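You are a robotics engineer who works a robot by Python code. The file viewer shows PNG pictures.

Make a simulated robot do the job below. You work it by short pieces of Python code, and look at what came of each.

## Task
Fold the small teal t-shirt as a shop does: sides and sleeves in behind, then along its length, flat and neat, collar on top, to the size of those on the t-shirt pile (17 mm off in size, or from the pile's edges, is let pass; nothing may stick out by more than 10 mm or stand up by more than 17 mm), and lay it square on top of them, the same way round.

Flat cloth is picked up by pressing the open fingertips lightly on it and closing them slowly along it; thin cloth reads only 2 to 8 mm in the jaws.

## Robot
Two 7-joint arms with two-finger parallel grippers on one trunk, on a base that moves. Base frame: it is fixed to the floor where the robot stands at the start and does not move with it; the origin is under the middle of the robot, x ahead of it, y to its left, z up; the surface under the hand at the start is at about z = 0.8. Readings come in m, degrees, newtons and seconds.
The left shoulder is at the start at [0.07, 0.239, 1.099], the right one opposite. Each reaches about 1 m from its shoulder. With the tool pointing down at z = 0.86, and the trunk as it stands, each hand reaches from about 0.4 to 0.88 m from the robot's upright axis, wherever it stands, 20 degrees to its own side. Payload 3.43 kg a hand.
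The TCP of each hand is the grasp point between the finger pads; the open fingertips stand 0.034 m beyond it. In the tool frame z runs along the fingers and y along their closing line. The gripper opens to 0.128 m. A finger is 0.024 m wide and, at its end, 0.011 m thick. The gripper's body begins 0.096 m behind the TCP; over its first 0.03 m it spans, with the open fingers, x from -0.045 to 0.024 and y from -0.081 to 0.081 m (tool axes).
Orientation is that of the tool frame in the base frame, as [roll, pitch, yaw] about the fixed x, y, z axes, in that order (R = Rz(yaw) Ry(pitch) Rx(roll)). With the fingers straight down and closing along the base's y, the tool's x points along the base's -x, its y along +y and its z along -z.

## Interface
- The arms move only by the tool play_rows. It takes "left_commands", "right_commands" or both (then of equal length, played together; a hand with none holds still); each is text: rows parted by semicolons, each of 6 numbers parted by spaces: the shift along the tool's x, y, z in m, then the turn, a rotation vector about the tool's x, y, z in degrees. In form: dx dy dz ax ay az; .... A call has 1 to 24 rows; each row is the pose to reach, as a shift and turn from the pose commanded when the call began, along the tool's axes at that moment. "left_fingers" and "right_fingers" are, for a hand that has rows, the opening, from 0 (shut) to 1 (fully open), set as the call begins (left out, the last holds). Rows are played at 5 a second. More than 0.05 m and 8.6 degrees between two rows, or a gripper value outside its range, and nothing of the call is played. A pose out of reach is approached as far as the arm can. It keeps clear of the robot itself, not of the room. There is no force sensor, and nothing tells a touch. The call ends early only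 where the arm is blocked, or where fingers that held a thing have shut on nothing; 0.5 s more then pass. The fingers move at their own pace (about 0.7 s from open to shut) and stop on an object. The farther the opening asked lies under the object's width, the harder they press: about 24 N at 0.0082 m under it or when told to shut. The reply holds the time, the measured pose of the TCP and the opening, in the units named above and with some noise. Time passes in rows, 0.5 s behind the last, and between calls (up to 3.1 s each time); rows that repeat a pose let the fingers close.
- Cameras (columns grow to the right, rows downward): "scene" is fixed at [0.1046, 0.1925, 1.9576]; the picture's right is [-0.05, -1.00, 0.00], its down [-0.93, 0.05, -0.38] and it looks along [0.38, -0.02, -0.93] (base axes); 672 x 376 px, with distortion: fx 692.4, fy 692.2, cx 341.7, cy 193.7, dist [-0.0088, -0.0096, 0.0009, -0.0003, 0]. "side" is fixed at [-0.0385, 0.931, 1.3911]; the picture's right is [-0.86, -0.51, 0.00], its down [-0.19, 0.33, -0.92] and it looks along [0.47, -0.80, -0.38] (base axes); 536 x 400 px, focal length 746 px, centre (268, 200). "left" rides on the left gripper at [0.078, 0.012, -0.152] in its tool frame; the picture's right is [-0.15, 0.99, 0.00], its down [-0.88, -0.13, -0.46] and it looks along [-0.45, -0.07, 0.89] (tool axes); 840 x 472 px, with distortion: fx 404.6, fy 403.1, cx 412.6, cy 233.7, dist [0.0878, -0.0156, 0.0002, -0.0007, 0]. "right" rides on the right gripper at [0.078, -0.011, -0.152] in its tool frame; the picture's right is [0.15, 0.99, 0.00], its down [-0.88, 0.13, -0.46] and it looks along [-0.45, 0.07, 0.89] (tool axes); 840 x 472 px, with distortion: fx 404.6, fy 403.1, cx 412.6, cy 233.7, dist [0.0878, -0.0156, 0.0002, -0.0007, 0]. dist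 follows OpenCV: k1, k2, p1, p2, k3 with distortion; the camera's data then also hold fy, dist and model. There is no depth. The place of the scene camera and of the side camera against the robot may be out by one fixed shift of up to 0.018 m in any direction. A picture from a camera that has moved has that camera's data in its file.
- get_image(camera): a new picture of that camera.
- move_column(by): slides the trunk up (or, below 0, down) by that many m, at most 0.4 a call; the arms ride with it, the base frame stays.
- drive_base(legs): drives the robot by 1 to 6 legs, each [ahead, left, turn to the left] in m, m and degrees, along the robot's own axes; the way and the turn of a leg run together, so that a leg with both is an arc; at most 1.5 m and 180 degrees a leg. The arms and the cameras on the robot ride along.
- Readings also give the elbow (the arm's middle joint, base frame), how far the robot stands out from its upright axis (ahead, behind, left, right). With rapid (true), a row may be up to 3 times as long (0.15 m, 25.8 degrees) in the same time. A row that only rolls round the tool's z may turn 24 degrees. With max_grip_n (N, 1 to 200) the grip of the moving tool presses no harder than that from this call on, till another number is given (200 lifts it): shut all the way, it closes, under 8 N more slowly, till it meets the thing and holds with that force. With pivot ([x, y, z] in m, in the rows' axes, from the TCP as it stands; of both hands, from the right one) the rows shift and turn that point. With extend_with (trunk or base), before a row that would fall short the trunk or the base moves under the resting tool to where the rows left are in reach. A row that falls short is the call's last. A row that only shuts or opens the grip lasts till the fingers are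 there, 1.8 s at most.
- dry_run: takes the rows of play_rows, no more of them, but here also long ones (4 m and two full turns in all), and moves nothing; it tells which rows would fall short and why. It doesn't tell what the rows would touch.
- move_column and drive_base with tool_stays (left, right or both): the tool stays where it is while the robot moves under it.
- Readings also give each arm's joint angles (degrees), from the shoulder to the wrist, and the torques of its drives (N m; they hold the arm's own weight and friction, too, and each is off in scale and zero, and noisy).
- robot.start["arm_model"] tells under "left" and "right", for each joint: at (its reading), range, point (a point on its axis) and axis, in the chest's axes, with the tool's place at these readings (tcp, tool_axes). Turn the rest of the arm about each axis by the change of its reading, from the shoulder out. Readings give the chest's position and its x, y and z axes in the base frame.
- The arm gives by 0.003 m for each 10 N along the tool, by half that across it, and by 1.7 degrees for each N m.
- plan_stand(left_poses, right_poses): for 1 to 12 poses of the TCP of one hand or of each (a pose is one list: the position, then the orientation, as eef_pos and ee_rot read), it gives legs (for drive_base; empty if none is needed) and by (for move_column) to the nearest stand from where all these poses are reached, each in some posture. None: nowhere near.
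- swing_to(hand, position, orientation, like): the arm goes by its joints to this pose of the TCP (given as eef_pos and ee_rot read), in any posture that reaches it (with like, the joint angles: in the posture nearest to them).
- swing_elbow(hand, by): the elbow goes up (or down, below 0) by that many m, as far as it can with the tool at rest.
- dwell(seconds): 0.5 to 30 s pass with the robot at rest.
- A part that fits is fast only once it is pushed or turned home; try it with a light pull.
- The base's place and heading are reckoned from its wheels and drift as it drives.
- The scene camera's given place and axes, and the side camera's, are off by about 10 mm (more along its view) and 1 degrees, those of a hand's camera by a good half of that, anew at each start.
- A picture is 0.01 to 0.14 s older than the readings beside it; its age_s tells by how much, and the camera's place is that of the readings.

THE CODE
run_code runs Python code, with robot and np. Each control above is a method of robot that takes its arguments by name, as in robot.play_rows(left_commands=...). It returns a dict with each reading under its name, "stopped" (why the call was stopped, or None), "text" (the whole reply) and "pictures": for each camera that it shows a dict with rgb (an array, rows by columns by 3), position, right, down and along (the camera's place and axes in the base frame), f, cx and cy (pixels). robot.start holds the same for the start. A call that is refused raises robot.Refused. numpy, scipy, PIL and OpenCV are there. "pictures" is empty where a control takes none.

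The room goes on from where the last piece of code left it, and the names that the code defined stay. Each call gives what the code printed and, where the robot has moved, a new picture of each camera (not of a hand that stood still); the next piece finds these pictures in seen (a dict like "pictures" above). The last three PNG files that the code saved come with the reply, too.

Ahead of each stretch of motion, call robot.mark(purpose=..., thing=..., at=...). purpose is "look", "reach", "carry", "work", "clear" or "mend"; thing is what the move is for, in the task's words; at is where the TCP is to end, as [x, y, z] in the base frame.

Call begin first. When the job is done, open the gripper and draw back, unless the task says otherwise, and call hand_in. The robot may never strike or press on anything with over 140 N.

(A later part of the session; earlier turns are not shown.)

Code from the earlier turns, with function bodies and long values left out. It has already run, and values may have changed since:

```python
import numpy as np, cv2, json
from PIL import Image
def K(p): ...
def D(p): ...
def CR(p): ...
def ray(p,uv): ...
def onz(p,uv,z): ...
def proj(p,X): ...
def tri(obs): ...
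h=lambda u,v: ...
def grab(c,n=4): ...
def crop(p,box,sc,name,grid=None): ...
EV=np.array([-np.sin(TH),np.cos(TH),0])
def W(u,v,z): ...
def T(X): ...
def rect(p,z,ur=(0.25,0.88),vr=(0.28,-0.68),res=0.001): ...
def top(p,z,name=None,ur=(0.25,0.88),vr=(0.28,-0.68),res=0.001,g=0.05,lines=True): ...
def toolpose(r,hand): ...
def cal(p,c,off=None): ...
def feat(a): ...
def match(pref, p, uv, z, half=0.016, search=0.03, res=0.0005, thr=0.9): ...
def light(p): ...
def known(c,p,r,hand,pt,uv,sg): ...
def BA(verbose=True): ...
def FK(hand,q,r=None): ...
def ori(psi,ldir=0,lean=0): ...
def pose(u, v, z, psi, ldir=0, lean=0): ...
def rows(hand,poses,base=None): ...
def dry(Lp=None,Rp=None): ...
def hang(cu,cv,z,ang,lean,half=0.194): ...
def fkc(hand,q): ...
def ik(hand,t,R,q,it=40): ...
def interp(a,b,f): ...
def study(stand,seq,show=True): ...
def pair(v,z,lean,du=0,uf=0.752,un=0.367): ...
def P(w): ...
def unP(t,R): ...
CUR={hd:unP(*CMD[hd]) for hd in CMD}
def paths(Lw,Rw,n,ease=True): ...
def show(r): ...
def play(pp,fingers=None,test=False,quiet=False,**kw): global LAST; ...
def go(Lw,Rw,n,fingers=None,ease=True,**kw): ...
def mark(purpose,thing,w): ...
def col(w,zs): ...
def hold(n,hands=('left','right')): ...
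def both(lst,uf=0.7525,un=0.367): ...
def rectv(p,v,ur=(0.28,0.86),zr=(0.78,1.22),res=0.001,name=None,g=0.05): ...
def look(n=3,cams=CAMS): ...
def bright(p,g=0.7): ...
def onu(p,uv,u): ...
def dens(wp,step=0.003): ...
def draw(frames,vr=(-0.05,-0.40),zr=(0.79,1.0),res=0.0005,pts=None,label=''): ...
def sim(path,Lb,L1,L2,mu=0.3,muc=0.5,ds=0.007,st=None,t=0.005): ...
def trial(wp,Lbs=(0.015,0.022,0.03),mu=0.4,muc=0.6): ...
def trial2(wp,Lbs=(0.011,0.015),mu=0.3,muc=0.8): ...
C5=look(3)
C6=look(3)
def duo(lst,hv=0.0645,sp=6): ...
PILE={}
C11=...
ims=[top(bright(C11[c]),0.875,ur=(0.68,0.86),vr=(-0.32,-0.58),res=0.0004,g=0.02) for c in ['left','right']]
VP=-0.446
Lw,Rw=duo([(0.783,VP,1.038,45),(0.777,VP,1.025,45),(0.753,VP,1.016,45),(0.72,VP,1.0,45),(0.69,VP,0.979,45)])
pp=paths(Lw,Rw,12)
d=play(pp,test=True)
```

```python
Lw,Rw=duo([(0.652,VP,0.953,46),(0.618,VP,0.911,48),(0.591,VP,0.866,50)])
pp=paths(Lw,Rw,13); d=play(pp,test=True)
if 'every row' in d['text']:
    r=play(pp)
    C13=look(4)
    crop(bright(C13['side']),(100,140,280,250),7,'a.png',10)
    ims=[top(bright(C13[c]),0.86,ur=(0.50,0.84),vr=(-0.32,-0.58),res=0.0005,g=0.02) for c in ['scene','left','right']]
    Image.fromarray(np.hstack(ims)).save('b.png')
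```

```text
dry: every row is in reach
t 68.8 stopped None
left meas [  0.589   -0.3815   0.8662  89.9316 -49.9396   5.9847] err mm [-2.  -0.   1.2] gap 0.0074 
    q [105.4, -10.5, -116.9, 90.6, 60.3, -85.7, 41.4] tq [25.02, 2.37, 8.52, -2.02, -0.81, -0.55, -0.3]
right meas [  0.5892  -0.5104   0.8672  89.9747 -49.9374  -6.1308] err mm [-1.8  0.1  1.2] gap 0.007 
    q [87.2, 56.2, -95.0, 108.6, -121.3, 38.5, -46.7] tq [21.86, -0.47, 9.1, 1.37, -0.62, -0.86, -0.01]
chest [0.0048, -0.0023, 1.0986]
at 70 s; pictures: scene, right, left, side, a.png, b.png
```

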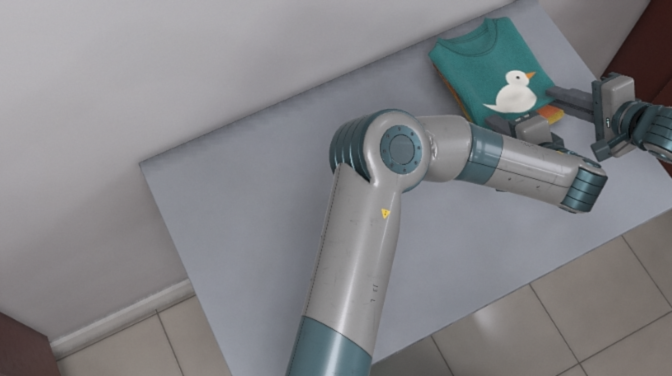

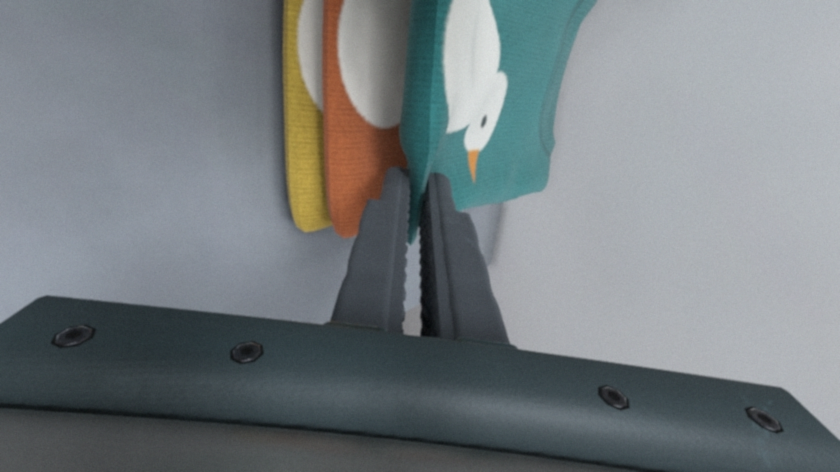

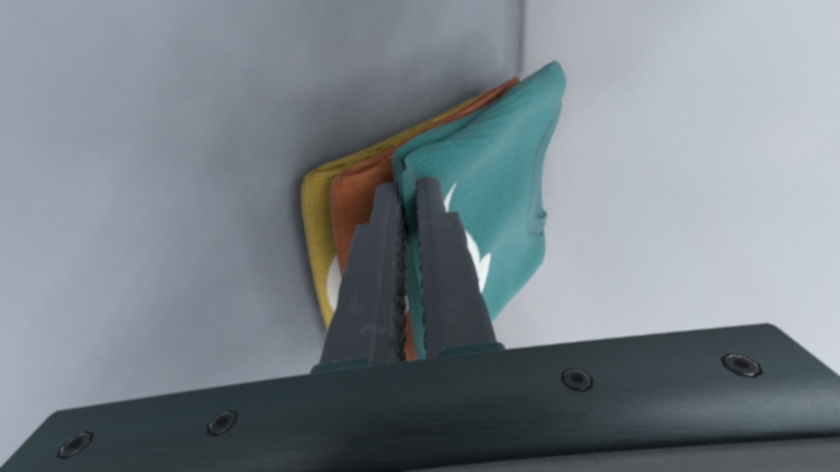

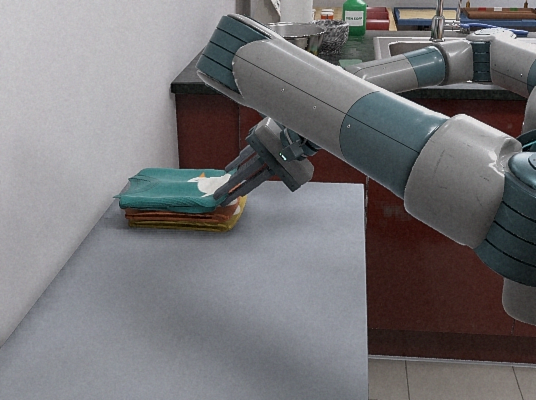

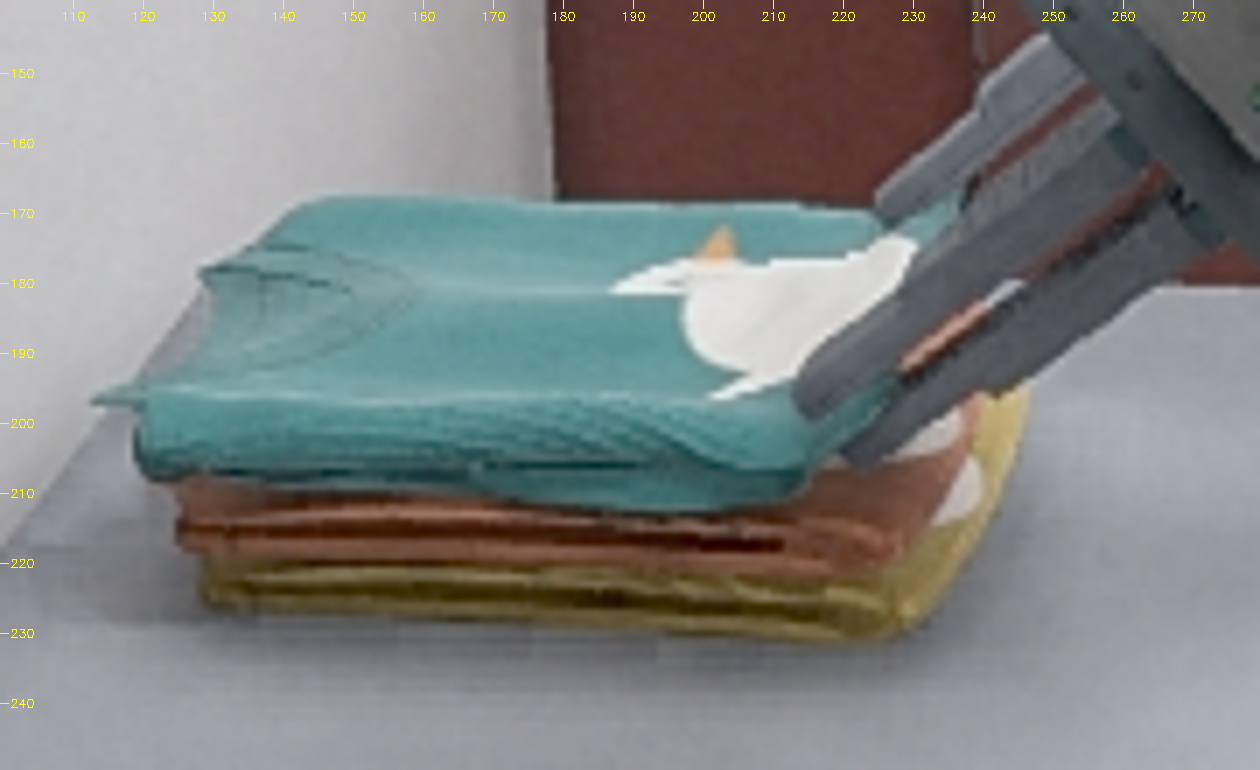

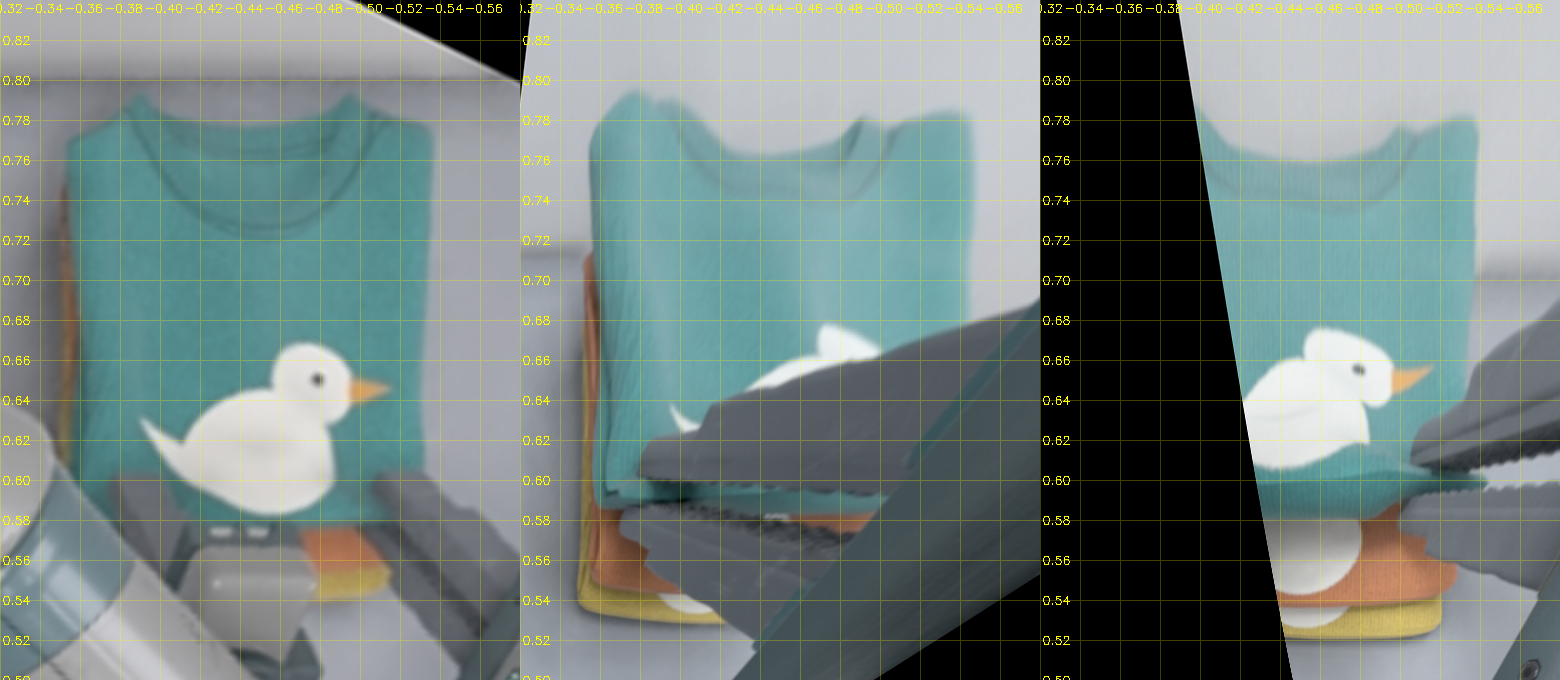

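```python
Lw,Rw=duo([(0.5815,-0.451,0.8595,52)])
pp=paths(Lw,Rw,5); d=play(pp,test=True)
if 'every row' in d['text']:
    r=play(pp)
    C14=look(4)
    crop(bright(C14['side']),(100,140,280,250),7,'a.png',10)
    ims=[top(bright(C14['scene']),0.862,ur=(0.50,0.84),vr=(-0.32,-0.58),res=0.0005,g=0.02),top(bright(C5['scene']),0.838,ur=(0.50,0.84),vr=(-0.32,-0.58),res=0.0005,g=0.02)]
    Image.fromarray(np.hstack(ims)).save('b.png')
```

```text
dry: every row is in reach
t 71.8 stopped None
left meas [  0.5796  -0.3867   0.8598  89.8942 -51.9342   5.9711] err mm [-1.9 -0.2  1.3] gap 0.0074 
    q [104.9, -12.7, -118.3, 90.3, 59.3, -86.8, 43.7] tq [24.85, 2.43, 7.6, -2.6, -0.8, -0.42, -0.31]
right meas [  0.5795  -0.5162   0.8603  90.1568 -51.9225  -6.1324] err mm [-2.  -0.7  0.8] gap 0.007 
    q [86.3, 58.2, -96.4, 110.1, -125.8, 35.3, -44.1] tq [21.38, 0.41, 8.91, 1.18, -0.42, -0.83, -0.05]
chest [0.0046, -0.0024, 1.0996]
at 72 s; pictures: scene, right, left, side, a.png, b.png
```

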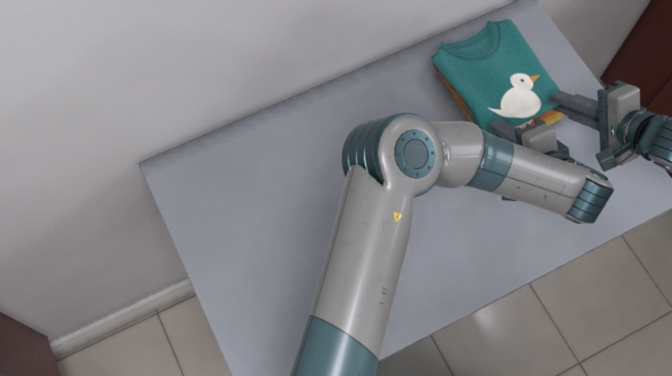

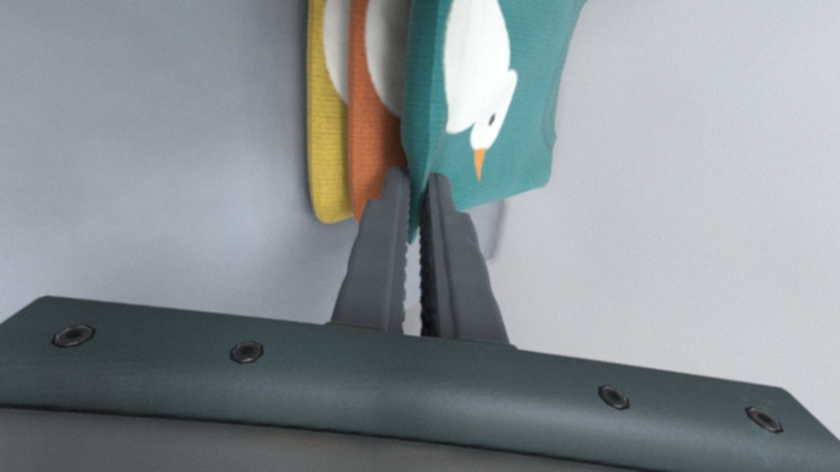

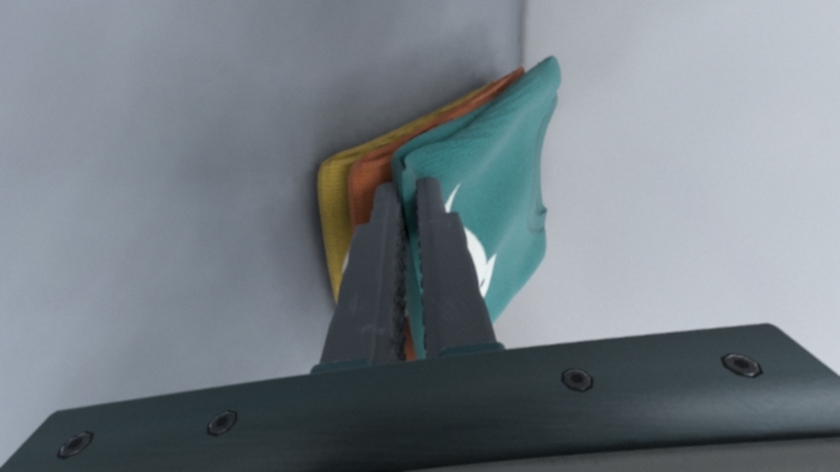

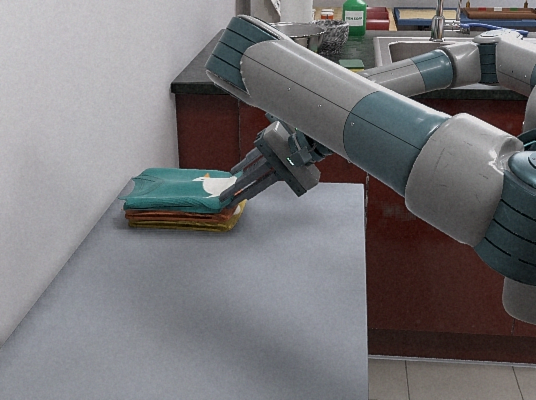

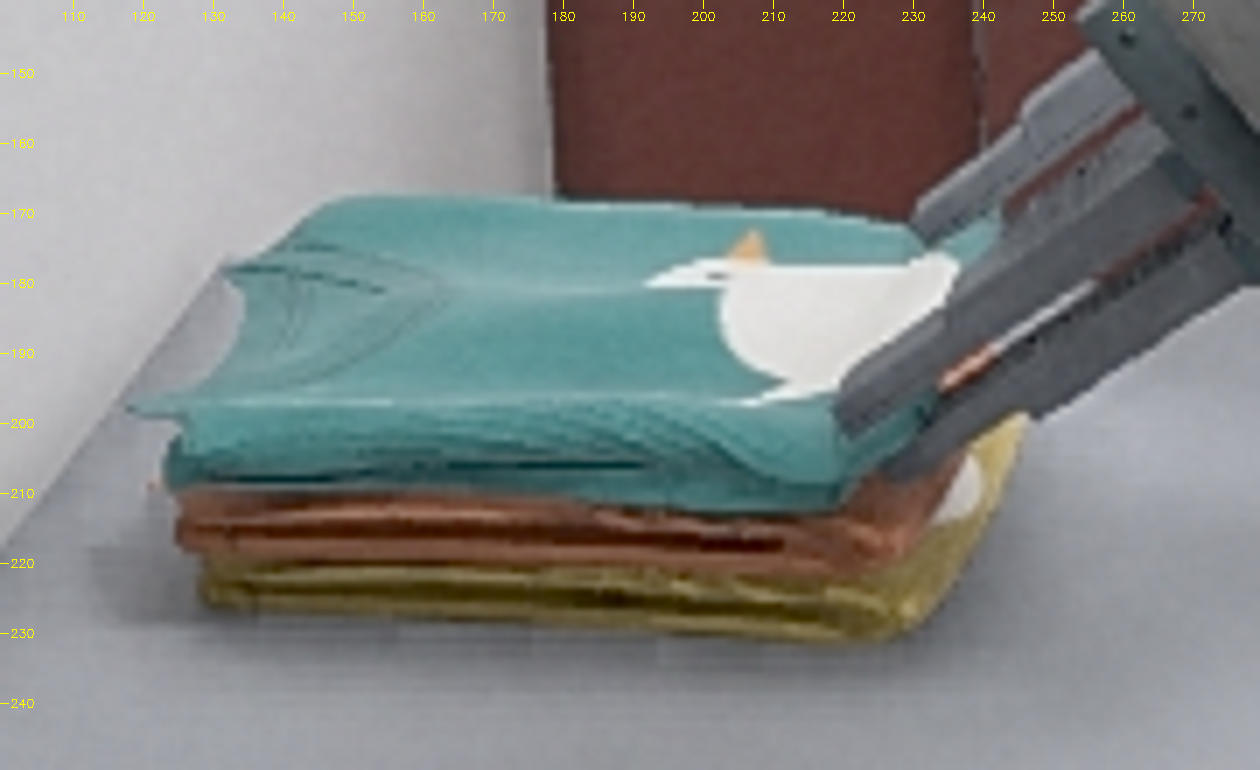

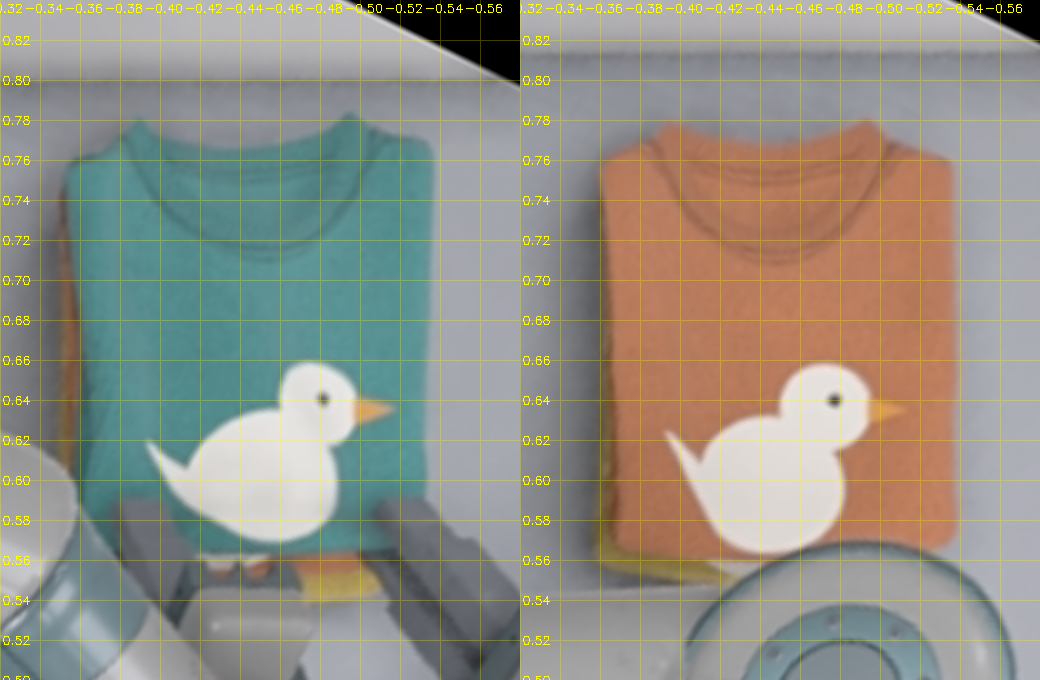

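```python
Lw,Rw=duo([(0.548,-0.451,0.879,51),(0.515,-0.449,0.915,44)])
pp=paths(Lw,Rw,8)
pp={hd:np.vstack([CUR[hd]+[0,0,0.002,0,0,0],w]) for hd,w in pp.items()}
d=play(pp,test=True)
if 'every row' in d['text']:
    mark('clear','small teal t-shirt',Lw[-1]); r=play(pp,fingers=0.03)
    C15=look(5)
    crop(bright(C15['side']),(100,140,280,250),7,'a.png',10)
    ims=[top(bright(C15['scene']),0.862,ur=(0.50,0.84),vr=(-0.32,-0.58),res=0.0005,g=0.02),top(bright(C5['scene']),0.838,ur=(0.50,0.84),vr=(-0.32,-0.58),res=0.0005,g=0.02)]
    Image.fromarray(np.hstack(ims)).save('b.png')
```

```text
dry: every row is in reach
t 74.2 stopped None
left meas [  0.513   -0.3845   0.9152  89.9696 -44.3587   5.895 ] err mm [-2.  -0.   1.2] gap 0.0305 
    q [110.2, -11.9, -108.4, 95.0, 70.0, -90.4, 42.0] tq [23.57, 4.17, 8.82, -2.88, -0.64, -0.56, -0.34]
right meas [  0.5127  -0.5133   0.916   90.0059 -44.0571  -5.9783] err mm [-2.3  0.2  1. ] gap 0.03 
    q [96.0, 63.9, -95.5, 117.8, -108.6, 48.3, -52.0] tq [19.53, -3.09, 8.81, 0.25, -0.33, -0.74, -0.1]
chest [0.0044, -0.0025, 1.0983]
at 74 s; pictures: scene, right, left, side, a.png, b.png
```

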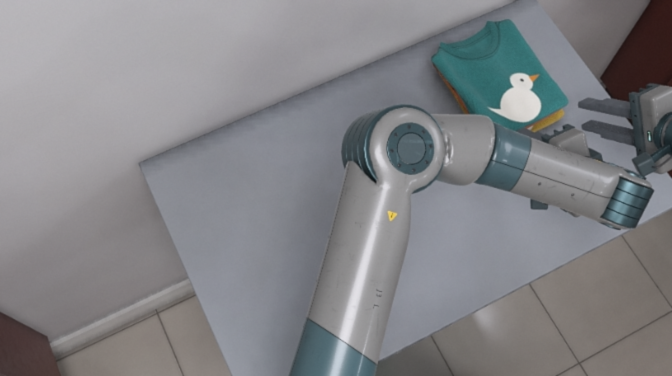

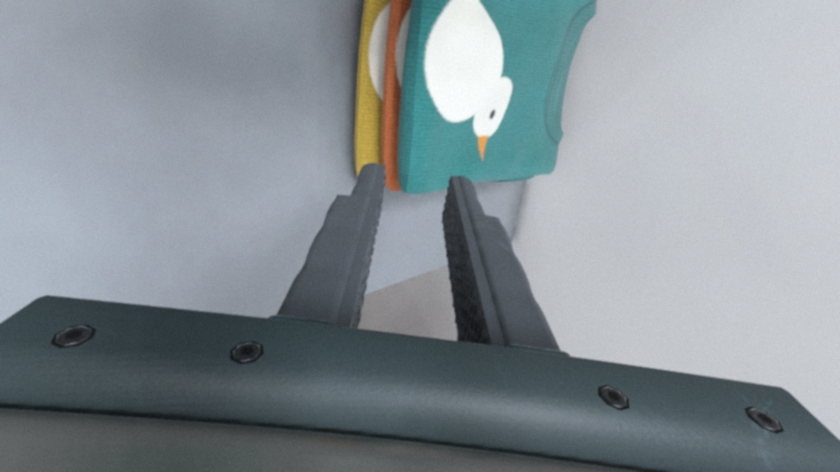

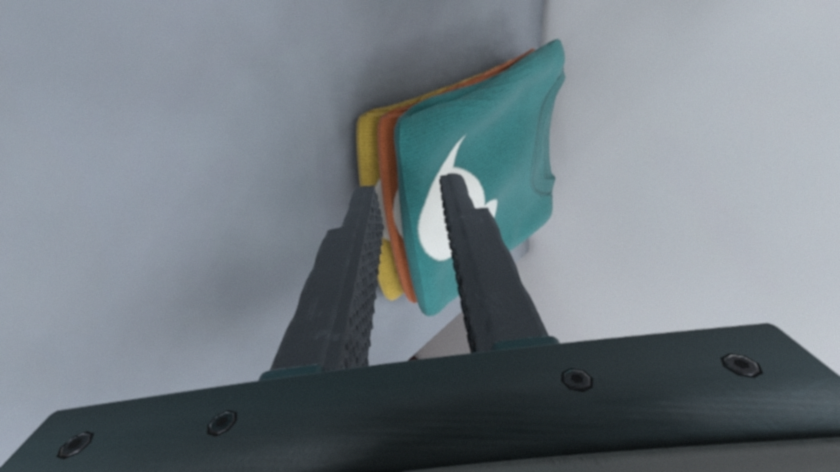

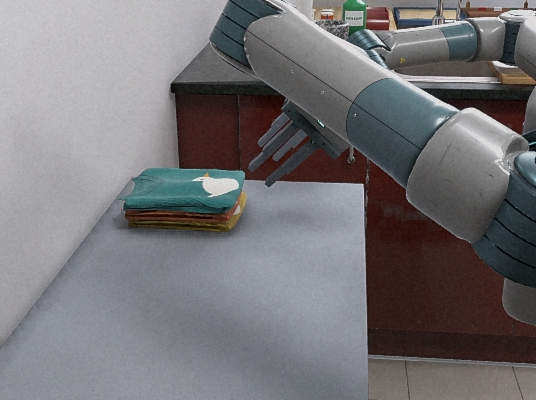

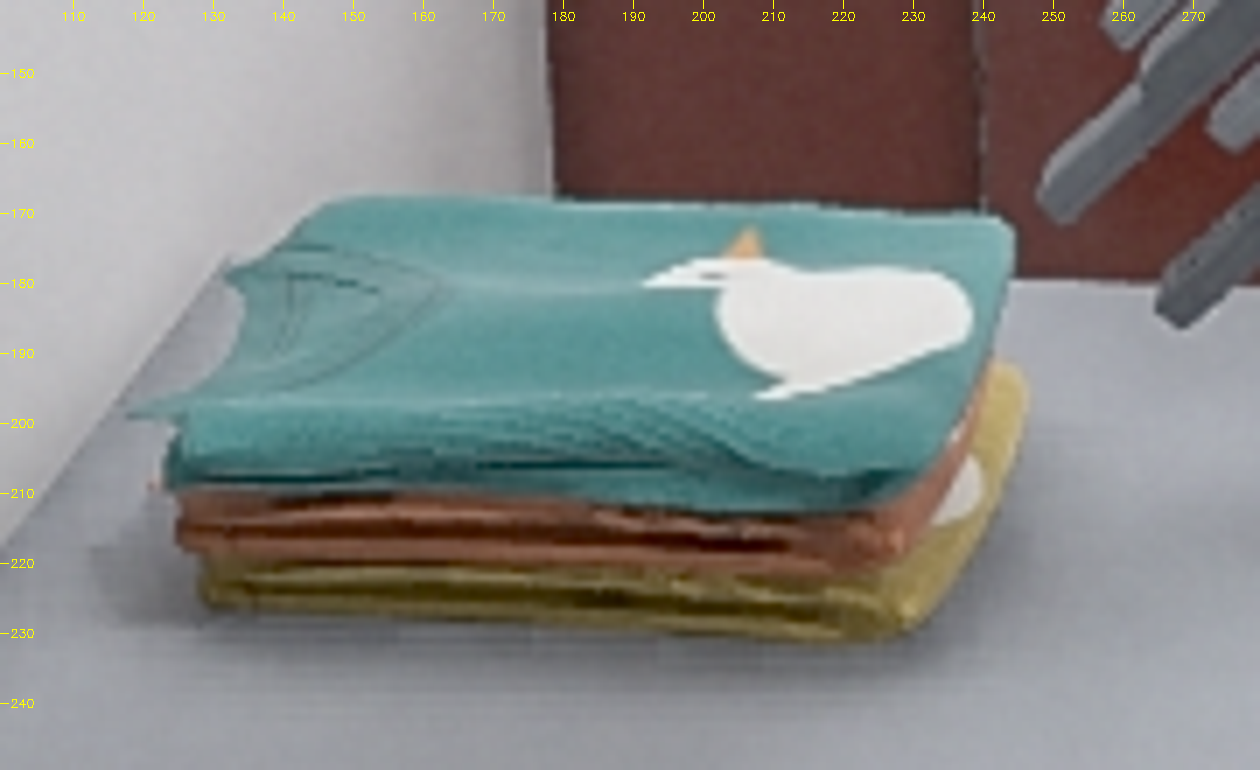

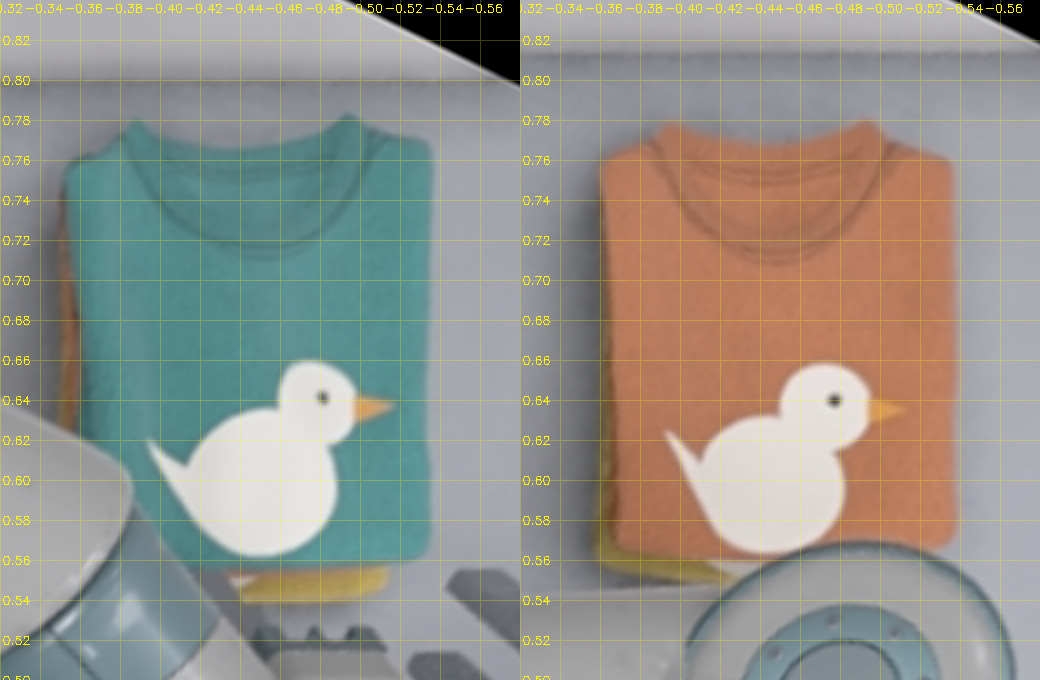

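```python
C15=look(8)
crop(bright(C15['scene']),(420,10,580,150),7,'a.png',10)
crop(bright(C15['left']),(340,20,580,330),4,'b.png',20)
crop(bright(C15['right']),(340,0,620,210),5,'c.png',20)
```

```text
at 74 s; pictures: a.png, b.png, c.png
```

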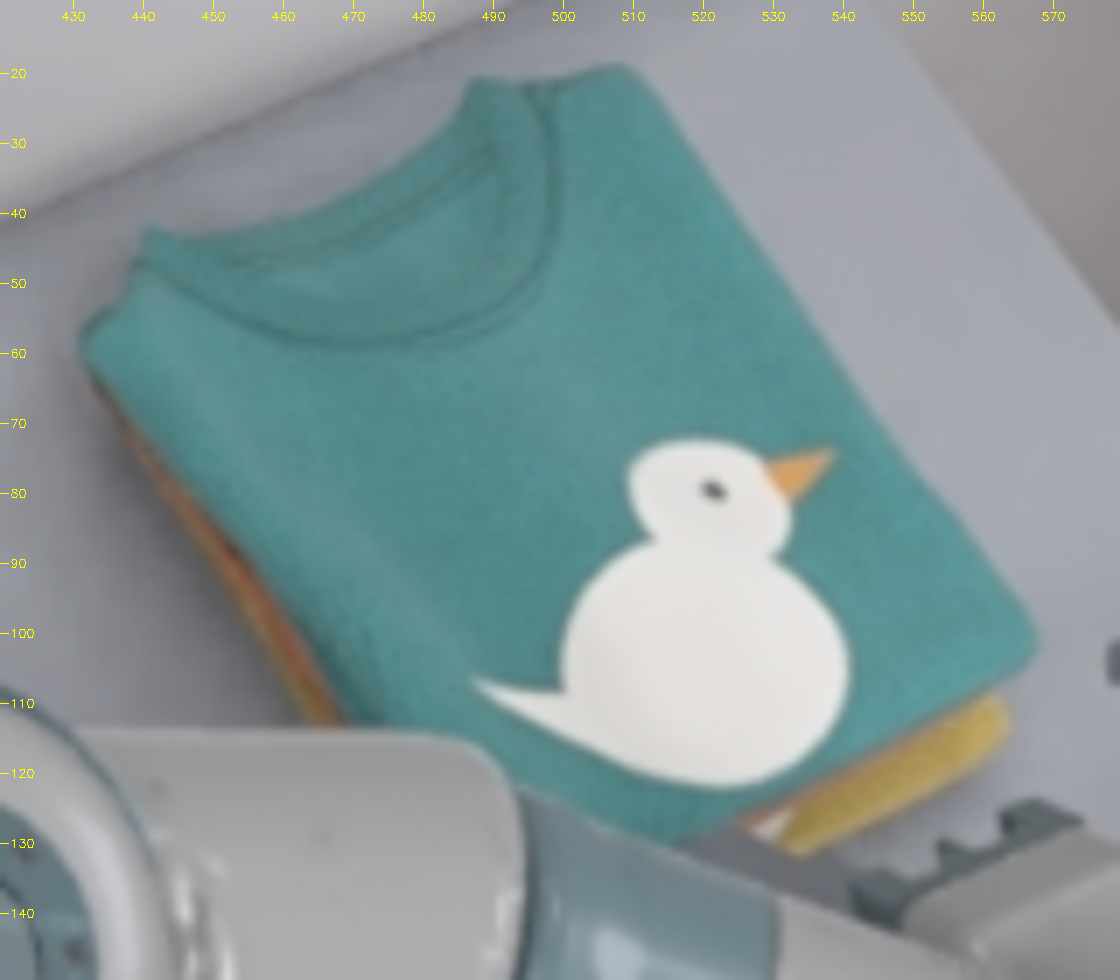

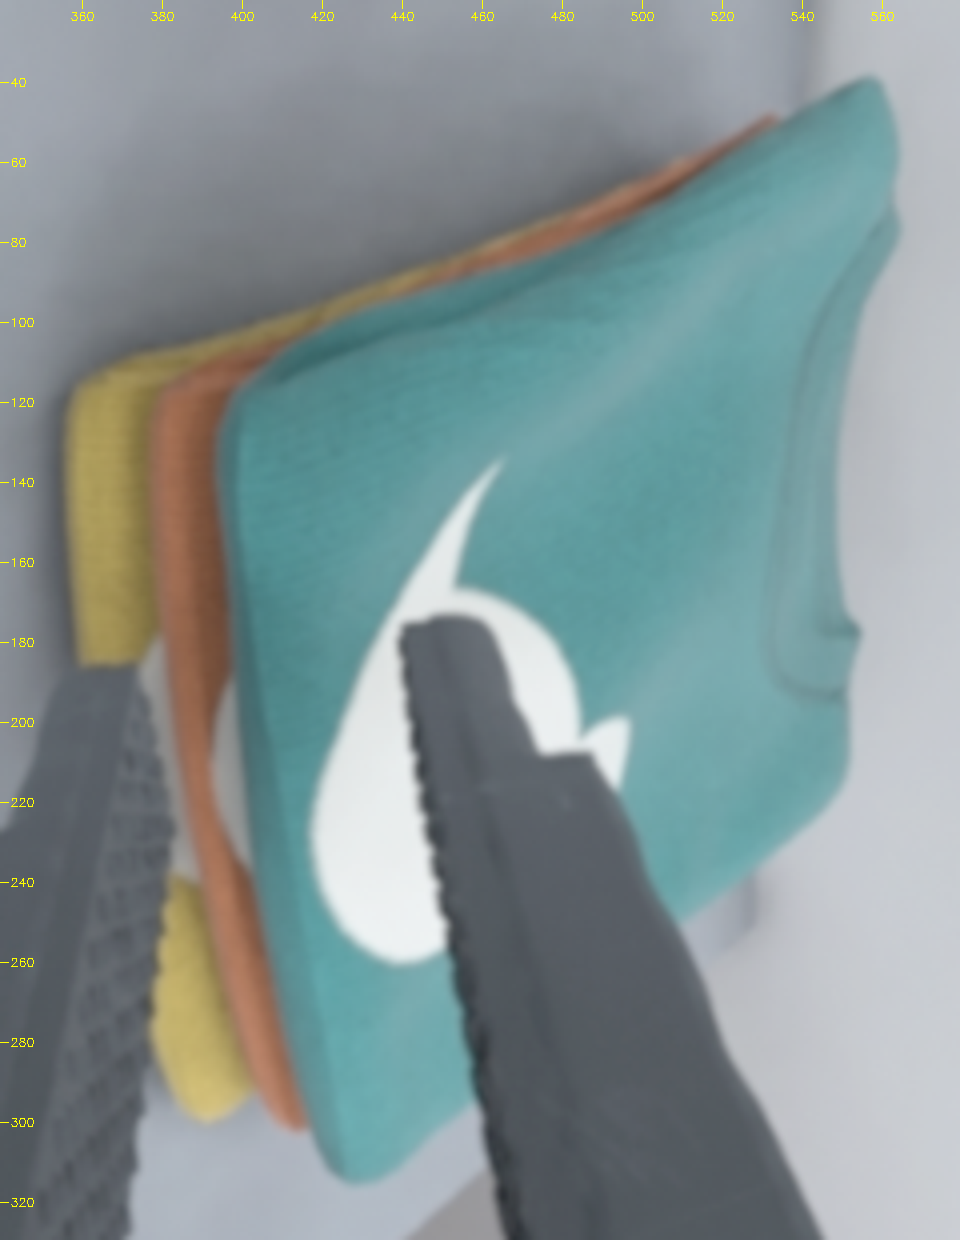

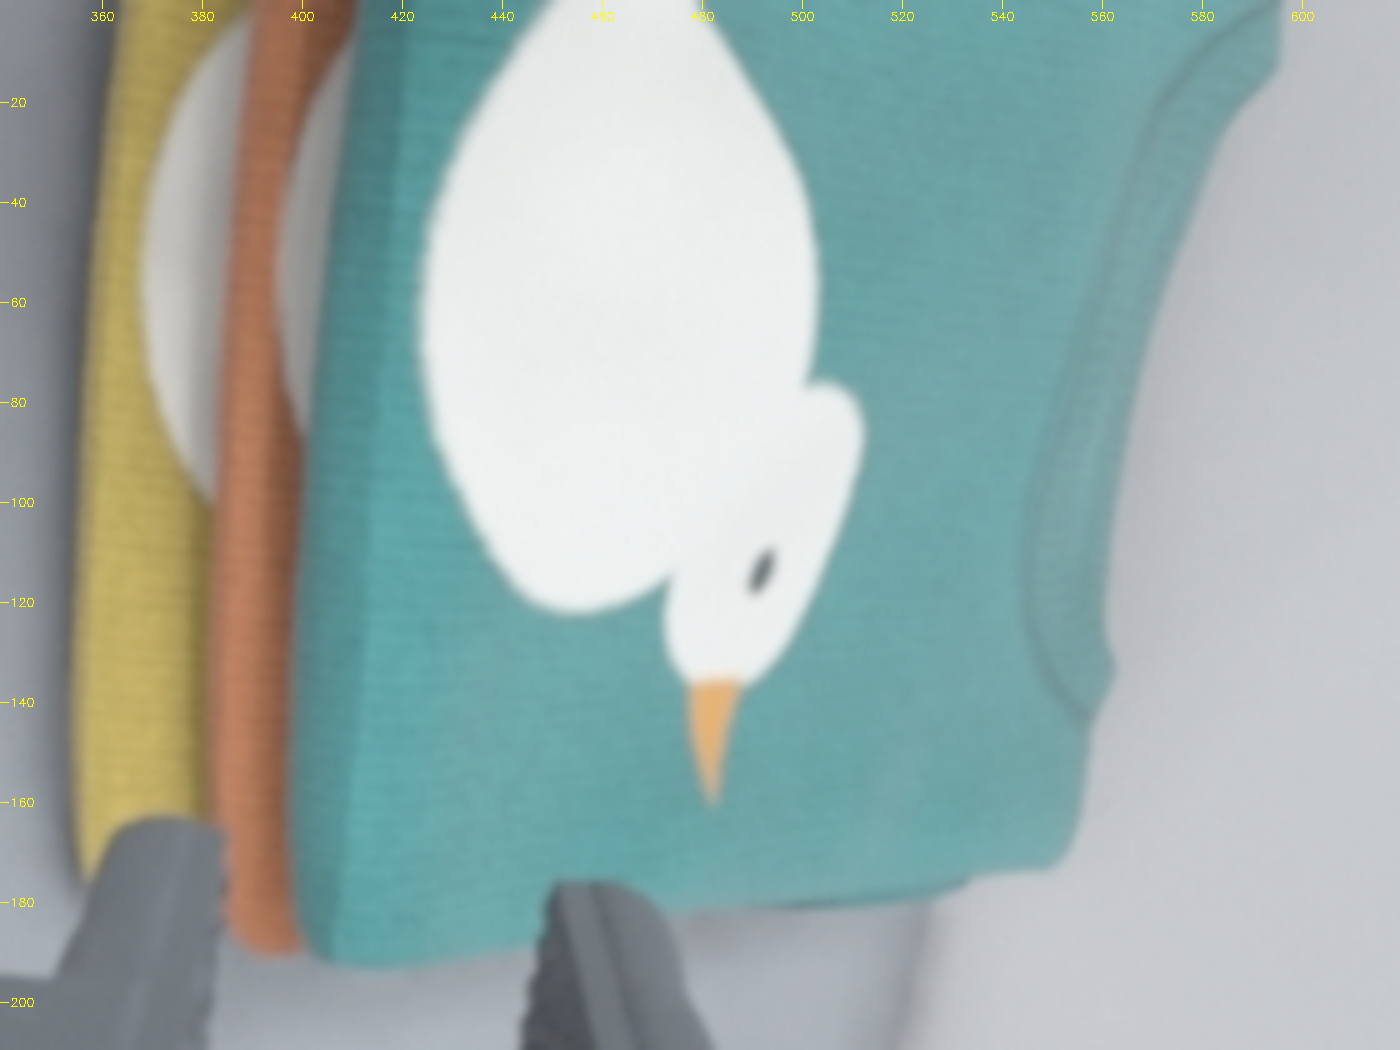

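```python
for k,obs in dict(eye=[('scene',(521.4,79.6)),('side',(201.5,179)),('right',(492,114))],
 tail=[('scene',(486,106.3)),('side',(206,196.3)),('left',(466.5,133))],
 beak=[('scene',(539.5,73.5)),('side',(207,171.5)),('right',(482.3,162))],
 neckL=[('scene',(440,41.8)),('side',(117,198.7)),('left',(565,77)),('right',(595.5,13))],
 neckR=[('scene',(487,20.3)),('side',(131,178.5)),('left',(555,178)),('right',(563,133))],
 shL=[('scene',(430.7,58)),('left',(557,38.5)),('side',(123.5,205))],
 shR=[('scene',(509.5,18.7)),('right',(552,171)),('side',(146,168.5)),('left',(550,215))],
 belly=[('scene',(528,121)),('side',(238.3,185)),('right',(424,62)),('left',(417,226))],
 frontR=[('scene',(567.5,103)),('side',(244,173)),('right',(404,191)),('left',(424,313))],
 frontL=[('side',(230,208)),('left',(399,117))],
 headtop=[('scene',(509.5,76)),('side',(191,180.2)),('right',(510,80)),('left',(496.5,199))]).items():
    X,e=tri([(C15[c],uv) for c,uv in obs]); print(k,T(X),'vs pile mm',((T(X)-PILE[k])*1000).round(0) if k in PILE else '',e)
def onv(p,uv,v):
    o,d=ray(p,uv); return T(o+d*(v-o@EV)/(d@EV))
print('right ridge',[onv(C15['side'],uv,-0.527)[[0,2]].round(3).tolist() for uv in [(152,167.5),(175,168),(200,168.7),(230,170)]])
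print('pile right ridge',[onv(C6['side'],uv,-0.530)[[0,2]].round(3).tolist() for uv in [(153,180),(175,180.5),(200,180.5),(230,181.5)]])
print('left ridge',[onv(C15['side'],uv,-0.383)[[0,2]].round(3).tolist() for uv in [(135,197.5),(160,197.3),(185,196.5),(205,196.5)]])
print('hem right end',onv(C15['right'],(533.5,176),-0.533))
```

```text
eye [ 0.6405 -0.4814  0.8642] vs pile mm [-0. -3. 28.] [0.0012, 0.0006, 0.0008]
tail [ 0.6168 -0.3903  0.8677] vs pile mm [-7. -1. 25.] [0.0031, 0.0033, 0.0012]
beak [ 0.6357 -0.5169  0.8669] vs pile mm [ 2. -5. 27.] [0.0009, 0.0006, 0.0006]
neckL [ 0.7873 -0.3935  0.8529] vs pile mm [ 3.  5. 23.] [0.0014, 0.0002, 0.0003, 0.0012]
neckR [ 0.7902 -0.5008  0.852 ] vs pile mm [ 5. -2. 22.] [0.0008, 0.0008, 0.0002, 0.0004]
shL [ 0.7619 -0.3563  0.8558] vs pile mm [ 3.  2. 12.] [0.0009, 0.001, 0.0015]
shR [ 0.7684 -0.5362  0.8612] vs pile mm [ 8.  1. 25.] [0.0006, 0.0008, 0.001, 0.0007]
belly [ 0.5628 -0.4486  0.8634] vs pile mm [ -0. -13.  21.] [0.0041, 0.0043, 0.0054, 0.0041]
frontR [ 0.5626 -0.5332  0.8593] vs pile mm [-7.  2. 23.] [0.0012, 0.0014, 0.0017, 0.0012]
frontL [ 0.5654 -0.3666  0.8553] vs pile mm [-4.  3. 20.] [0.0007, 0.0007]
headtop [ 0.6548 -0.4603  0.8682] vs pile mm  [0.0016, 0.0026, 0.0041, 0.0013]
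right ridge [[0.752, 0.868], [0.704, 0.869], [0.652, 0.869], [0.59, 0.869]]
pile right ridge [[0.753, 0.84], [0.706, 0.84], [0.654, 0.842], [0.591, 0.842]]
left ridge [[0.748, 0.861], [0.7, 0.864], [0.652, 0.867], [0.614, 0.869]]
hem right end [ 0.7058 -0.533   0.8748]
at 74 s; pictures: none, as the robot has not moved
```

```python
for z in (0.842,0.848,0.854):
    print(z,[T(onz(C15['right'],uv,z))[:2].round(4).tolist() for uv in [(533.5,176.5),(525,179.5),(500,181.3),(475,182.5)]])
print('top half right edge',[T(onz(C15['right'],uv,0.861))[:2].round(4).tolist() for uv in [(548,173.7),(533,175),(510,178.5),(490,181),(445,188.5),(415,193)]])
for z in (0.846,):
    print('lower half left edge',[T(onz(C15['left'],uv,z))[:2].round(4).tolist() for uv in [(412,105),(430,97),(460,88),(490,77)]])
print('pile left edge',[T(onz(C15['left'],uv,0.832))[:2].round(4).tolist() for uv in [(400,108),(450,88),(490,72),(532,48)]])
```

```text
0.842 [[0.7693, -0.5474], [0.753, -0.5491], [0.7064, -0.5464], [0.6662, -0.5435]]
0.848 [[0.7577, -0.5449], [0.7419, -0.5465], [0.6967, -0.5439], [0.6577, -0.5411]]
0.854 [[0.7461, -0.5423], [0.7307, -0.5439], [0.6869, -0.5413], [0.6491, -0.5386]]
top half right edge [[0.7608, -0.5391], [0.7309, -0.5377], [0.6909, -0.5373], [0.6601, -0.5366], [0.6024, -0.5367], [0.5706, -0.5364]]
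lower half left edge [[0.5877, -0.3661], [0.6059, -0.3655], [0.6389, -0.3674], [0.6765, -0.3682]]
pile left edge [[0.5892, -0.3701], [0.6438, -0.3697], [0.6961, -0.3695], [0.7607, -0.3633]]
at 74 s; pictures: none, as the robot has not moved
```

```python
Lw=[[0.58,-0.335,0.99,90,-15,4]];Rw=[[0.60,-0.575,0.99,90,-15,-6]]
pp=paths(Lw,Rw,9); d=play(pp,test=True)
if 'every row' in d['text']:
    mark('clear','small teal t-shirt',Rw[-1]); r=play(pp,fingers=0.128)
    C16=look(6)
    ims=[top(bright(C16[c]),0.855,ur=(0.52,0.82),vr=(-0.32,-0.58),res=0.0004,g=0.02) for c in ['left','right']]
    Image.fromarray(np.hstack(ims)).save('a.png')
```

```text
dry: every row is in reach
t 76.7 stopped None
left meas [  0.5776  -0.3354   0.9913  89.8136 -14.9637   3.9935] err mm [-2.4 -0.4  1.3] gap 0.1279 
    q [109.9, 4.1, -94.7, 80.8, 94.4, -88.6, 9.9] tq [27.57, 1.56, 9.48, -2.36, -0.27, 0.16, -0.32]
right meas [  0.5979  -0.5756   0.9912  89.9173 -15.0547  -5.9469] err mm [-2.1 -0.6  1.2] gap 0.1279 
    q [106.3, 37.1, -95.8, 66.8, -75.5, 83.0, -84.0] tq [27.69, -4.2, 7.58, -0.22, -0.11, -0.38, -0.07]
chest [0.0053, -0.0016, 1.0993]
at 77 s; pictures: scene, right, left, side, a.png
```

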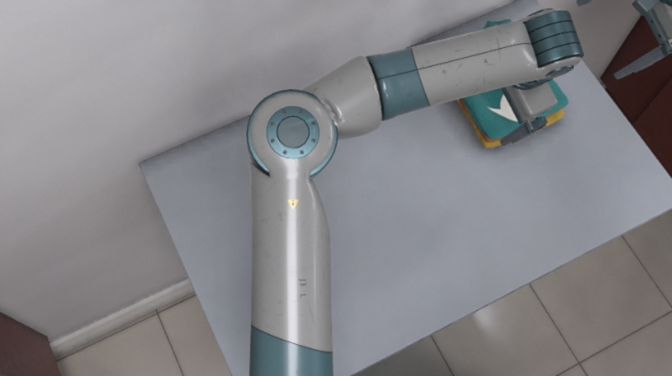

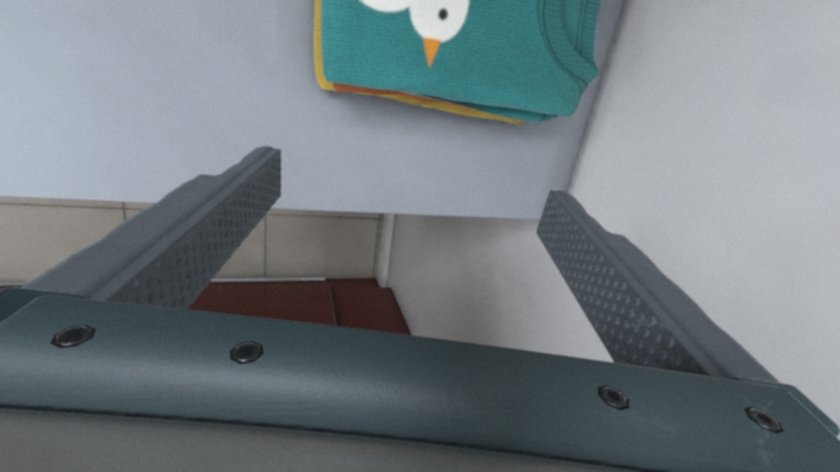

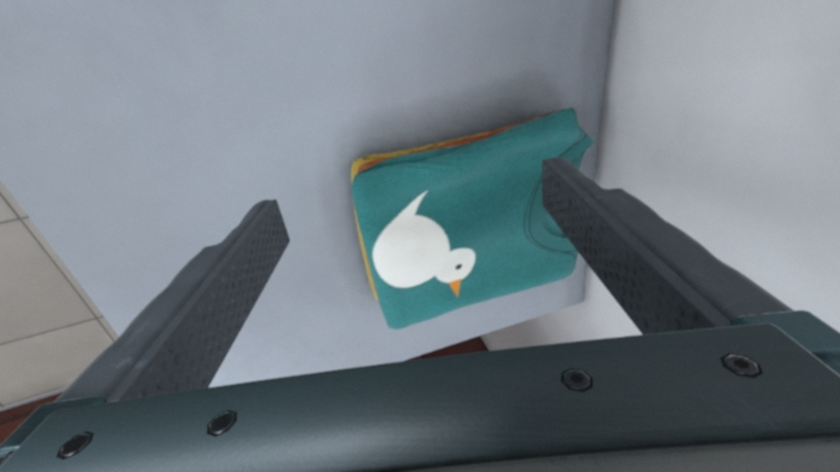

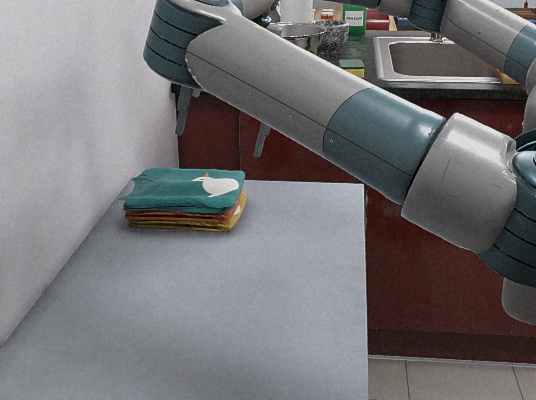

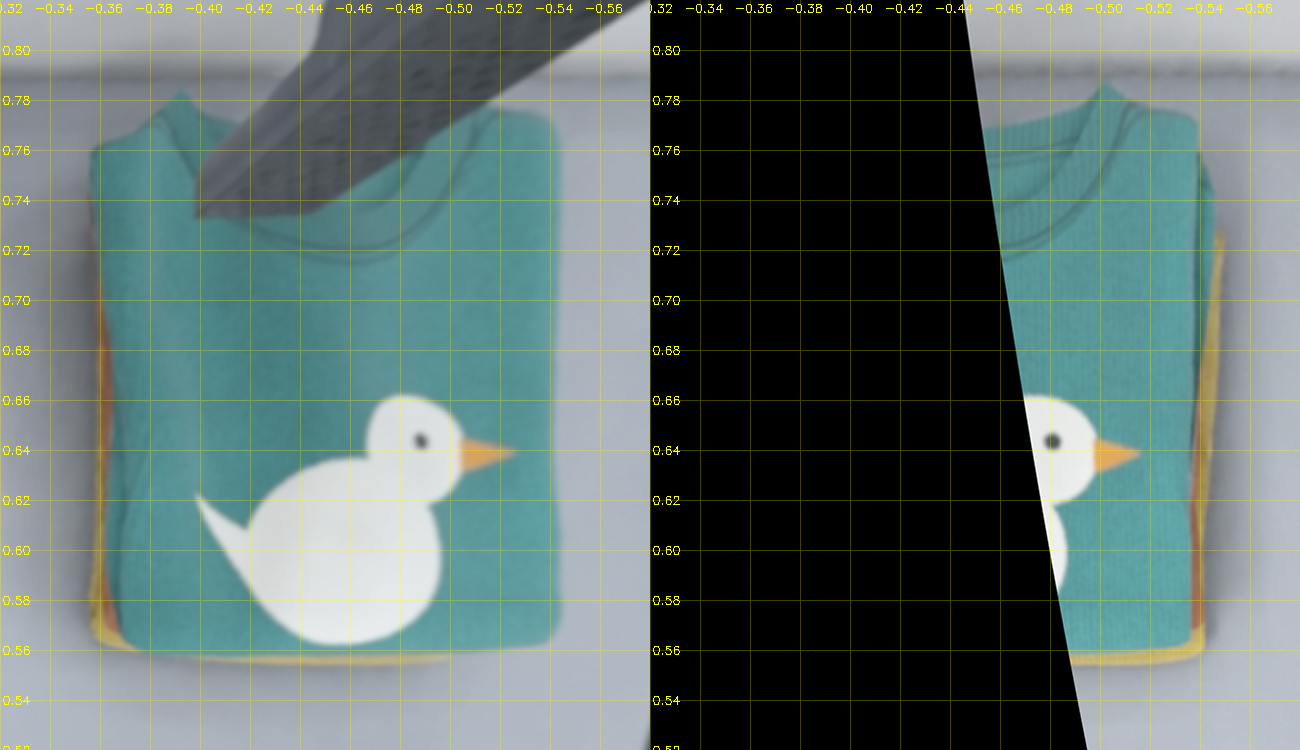

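Request:
hand_in()

```text
Handed in.
```

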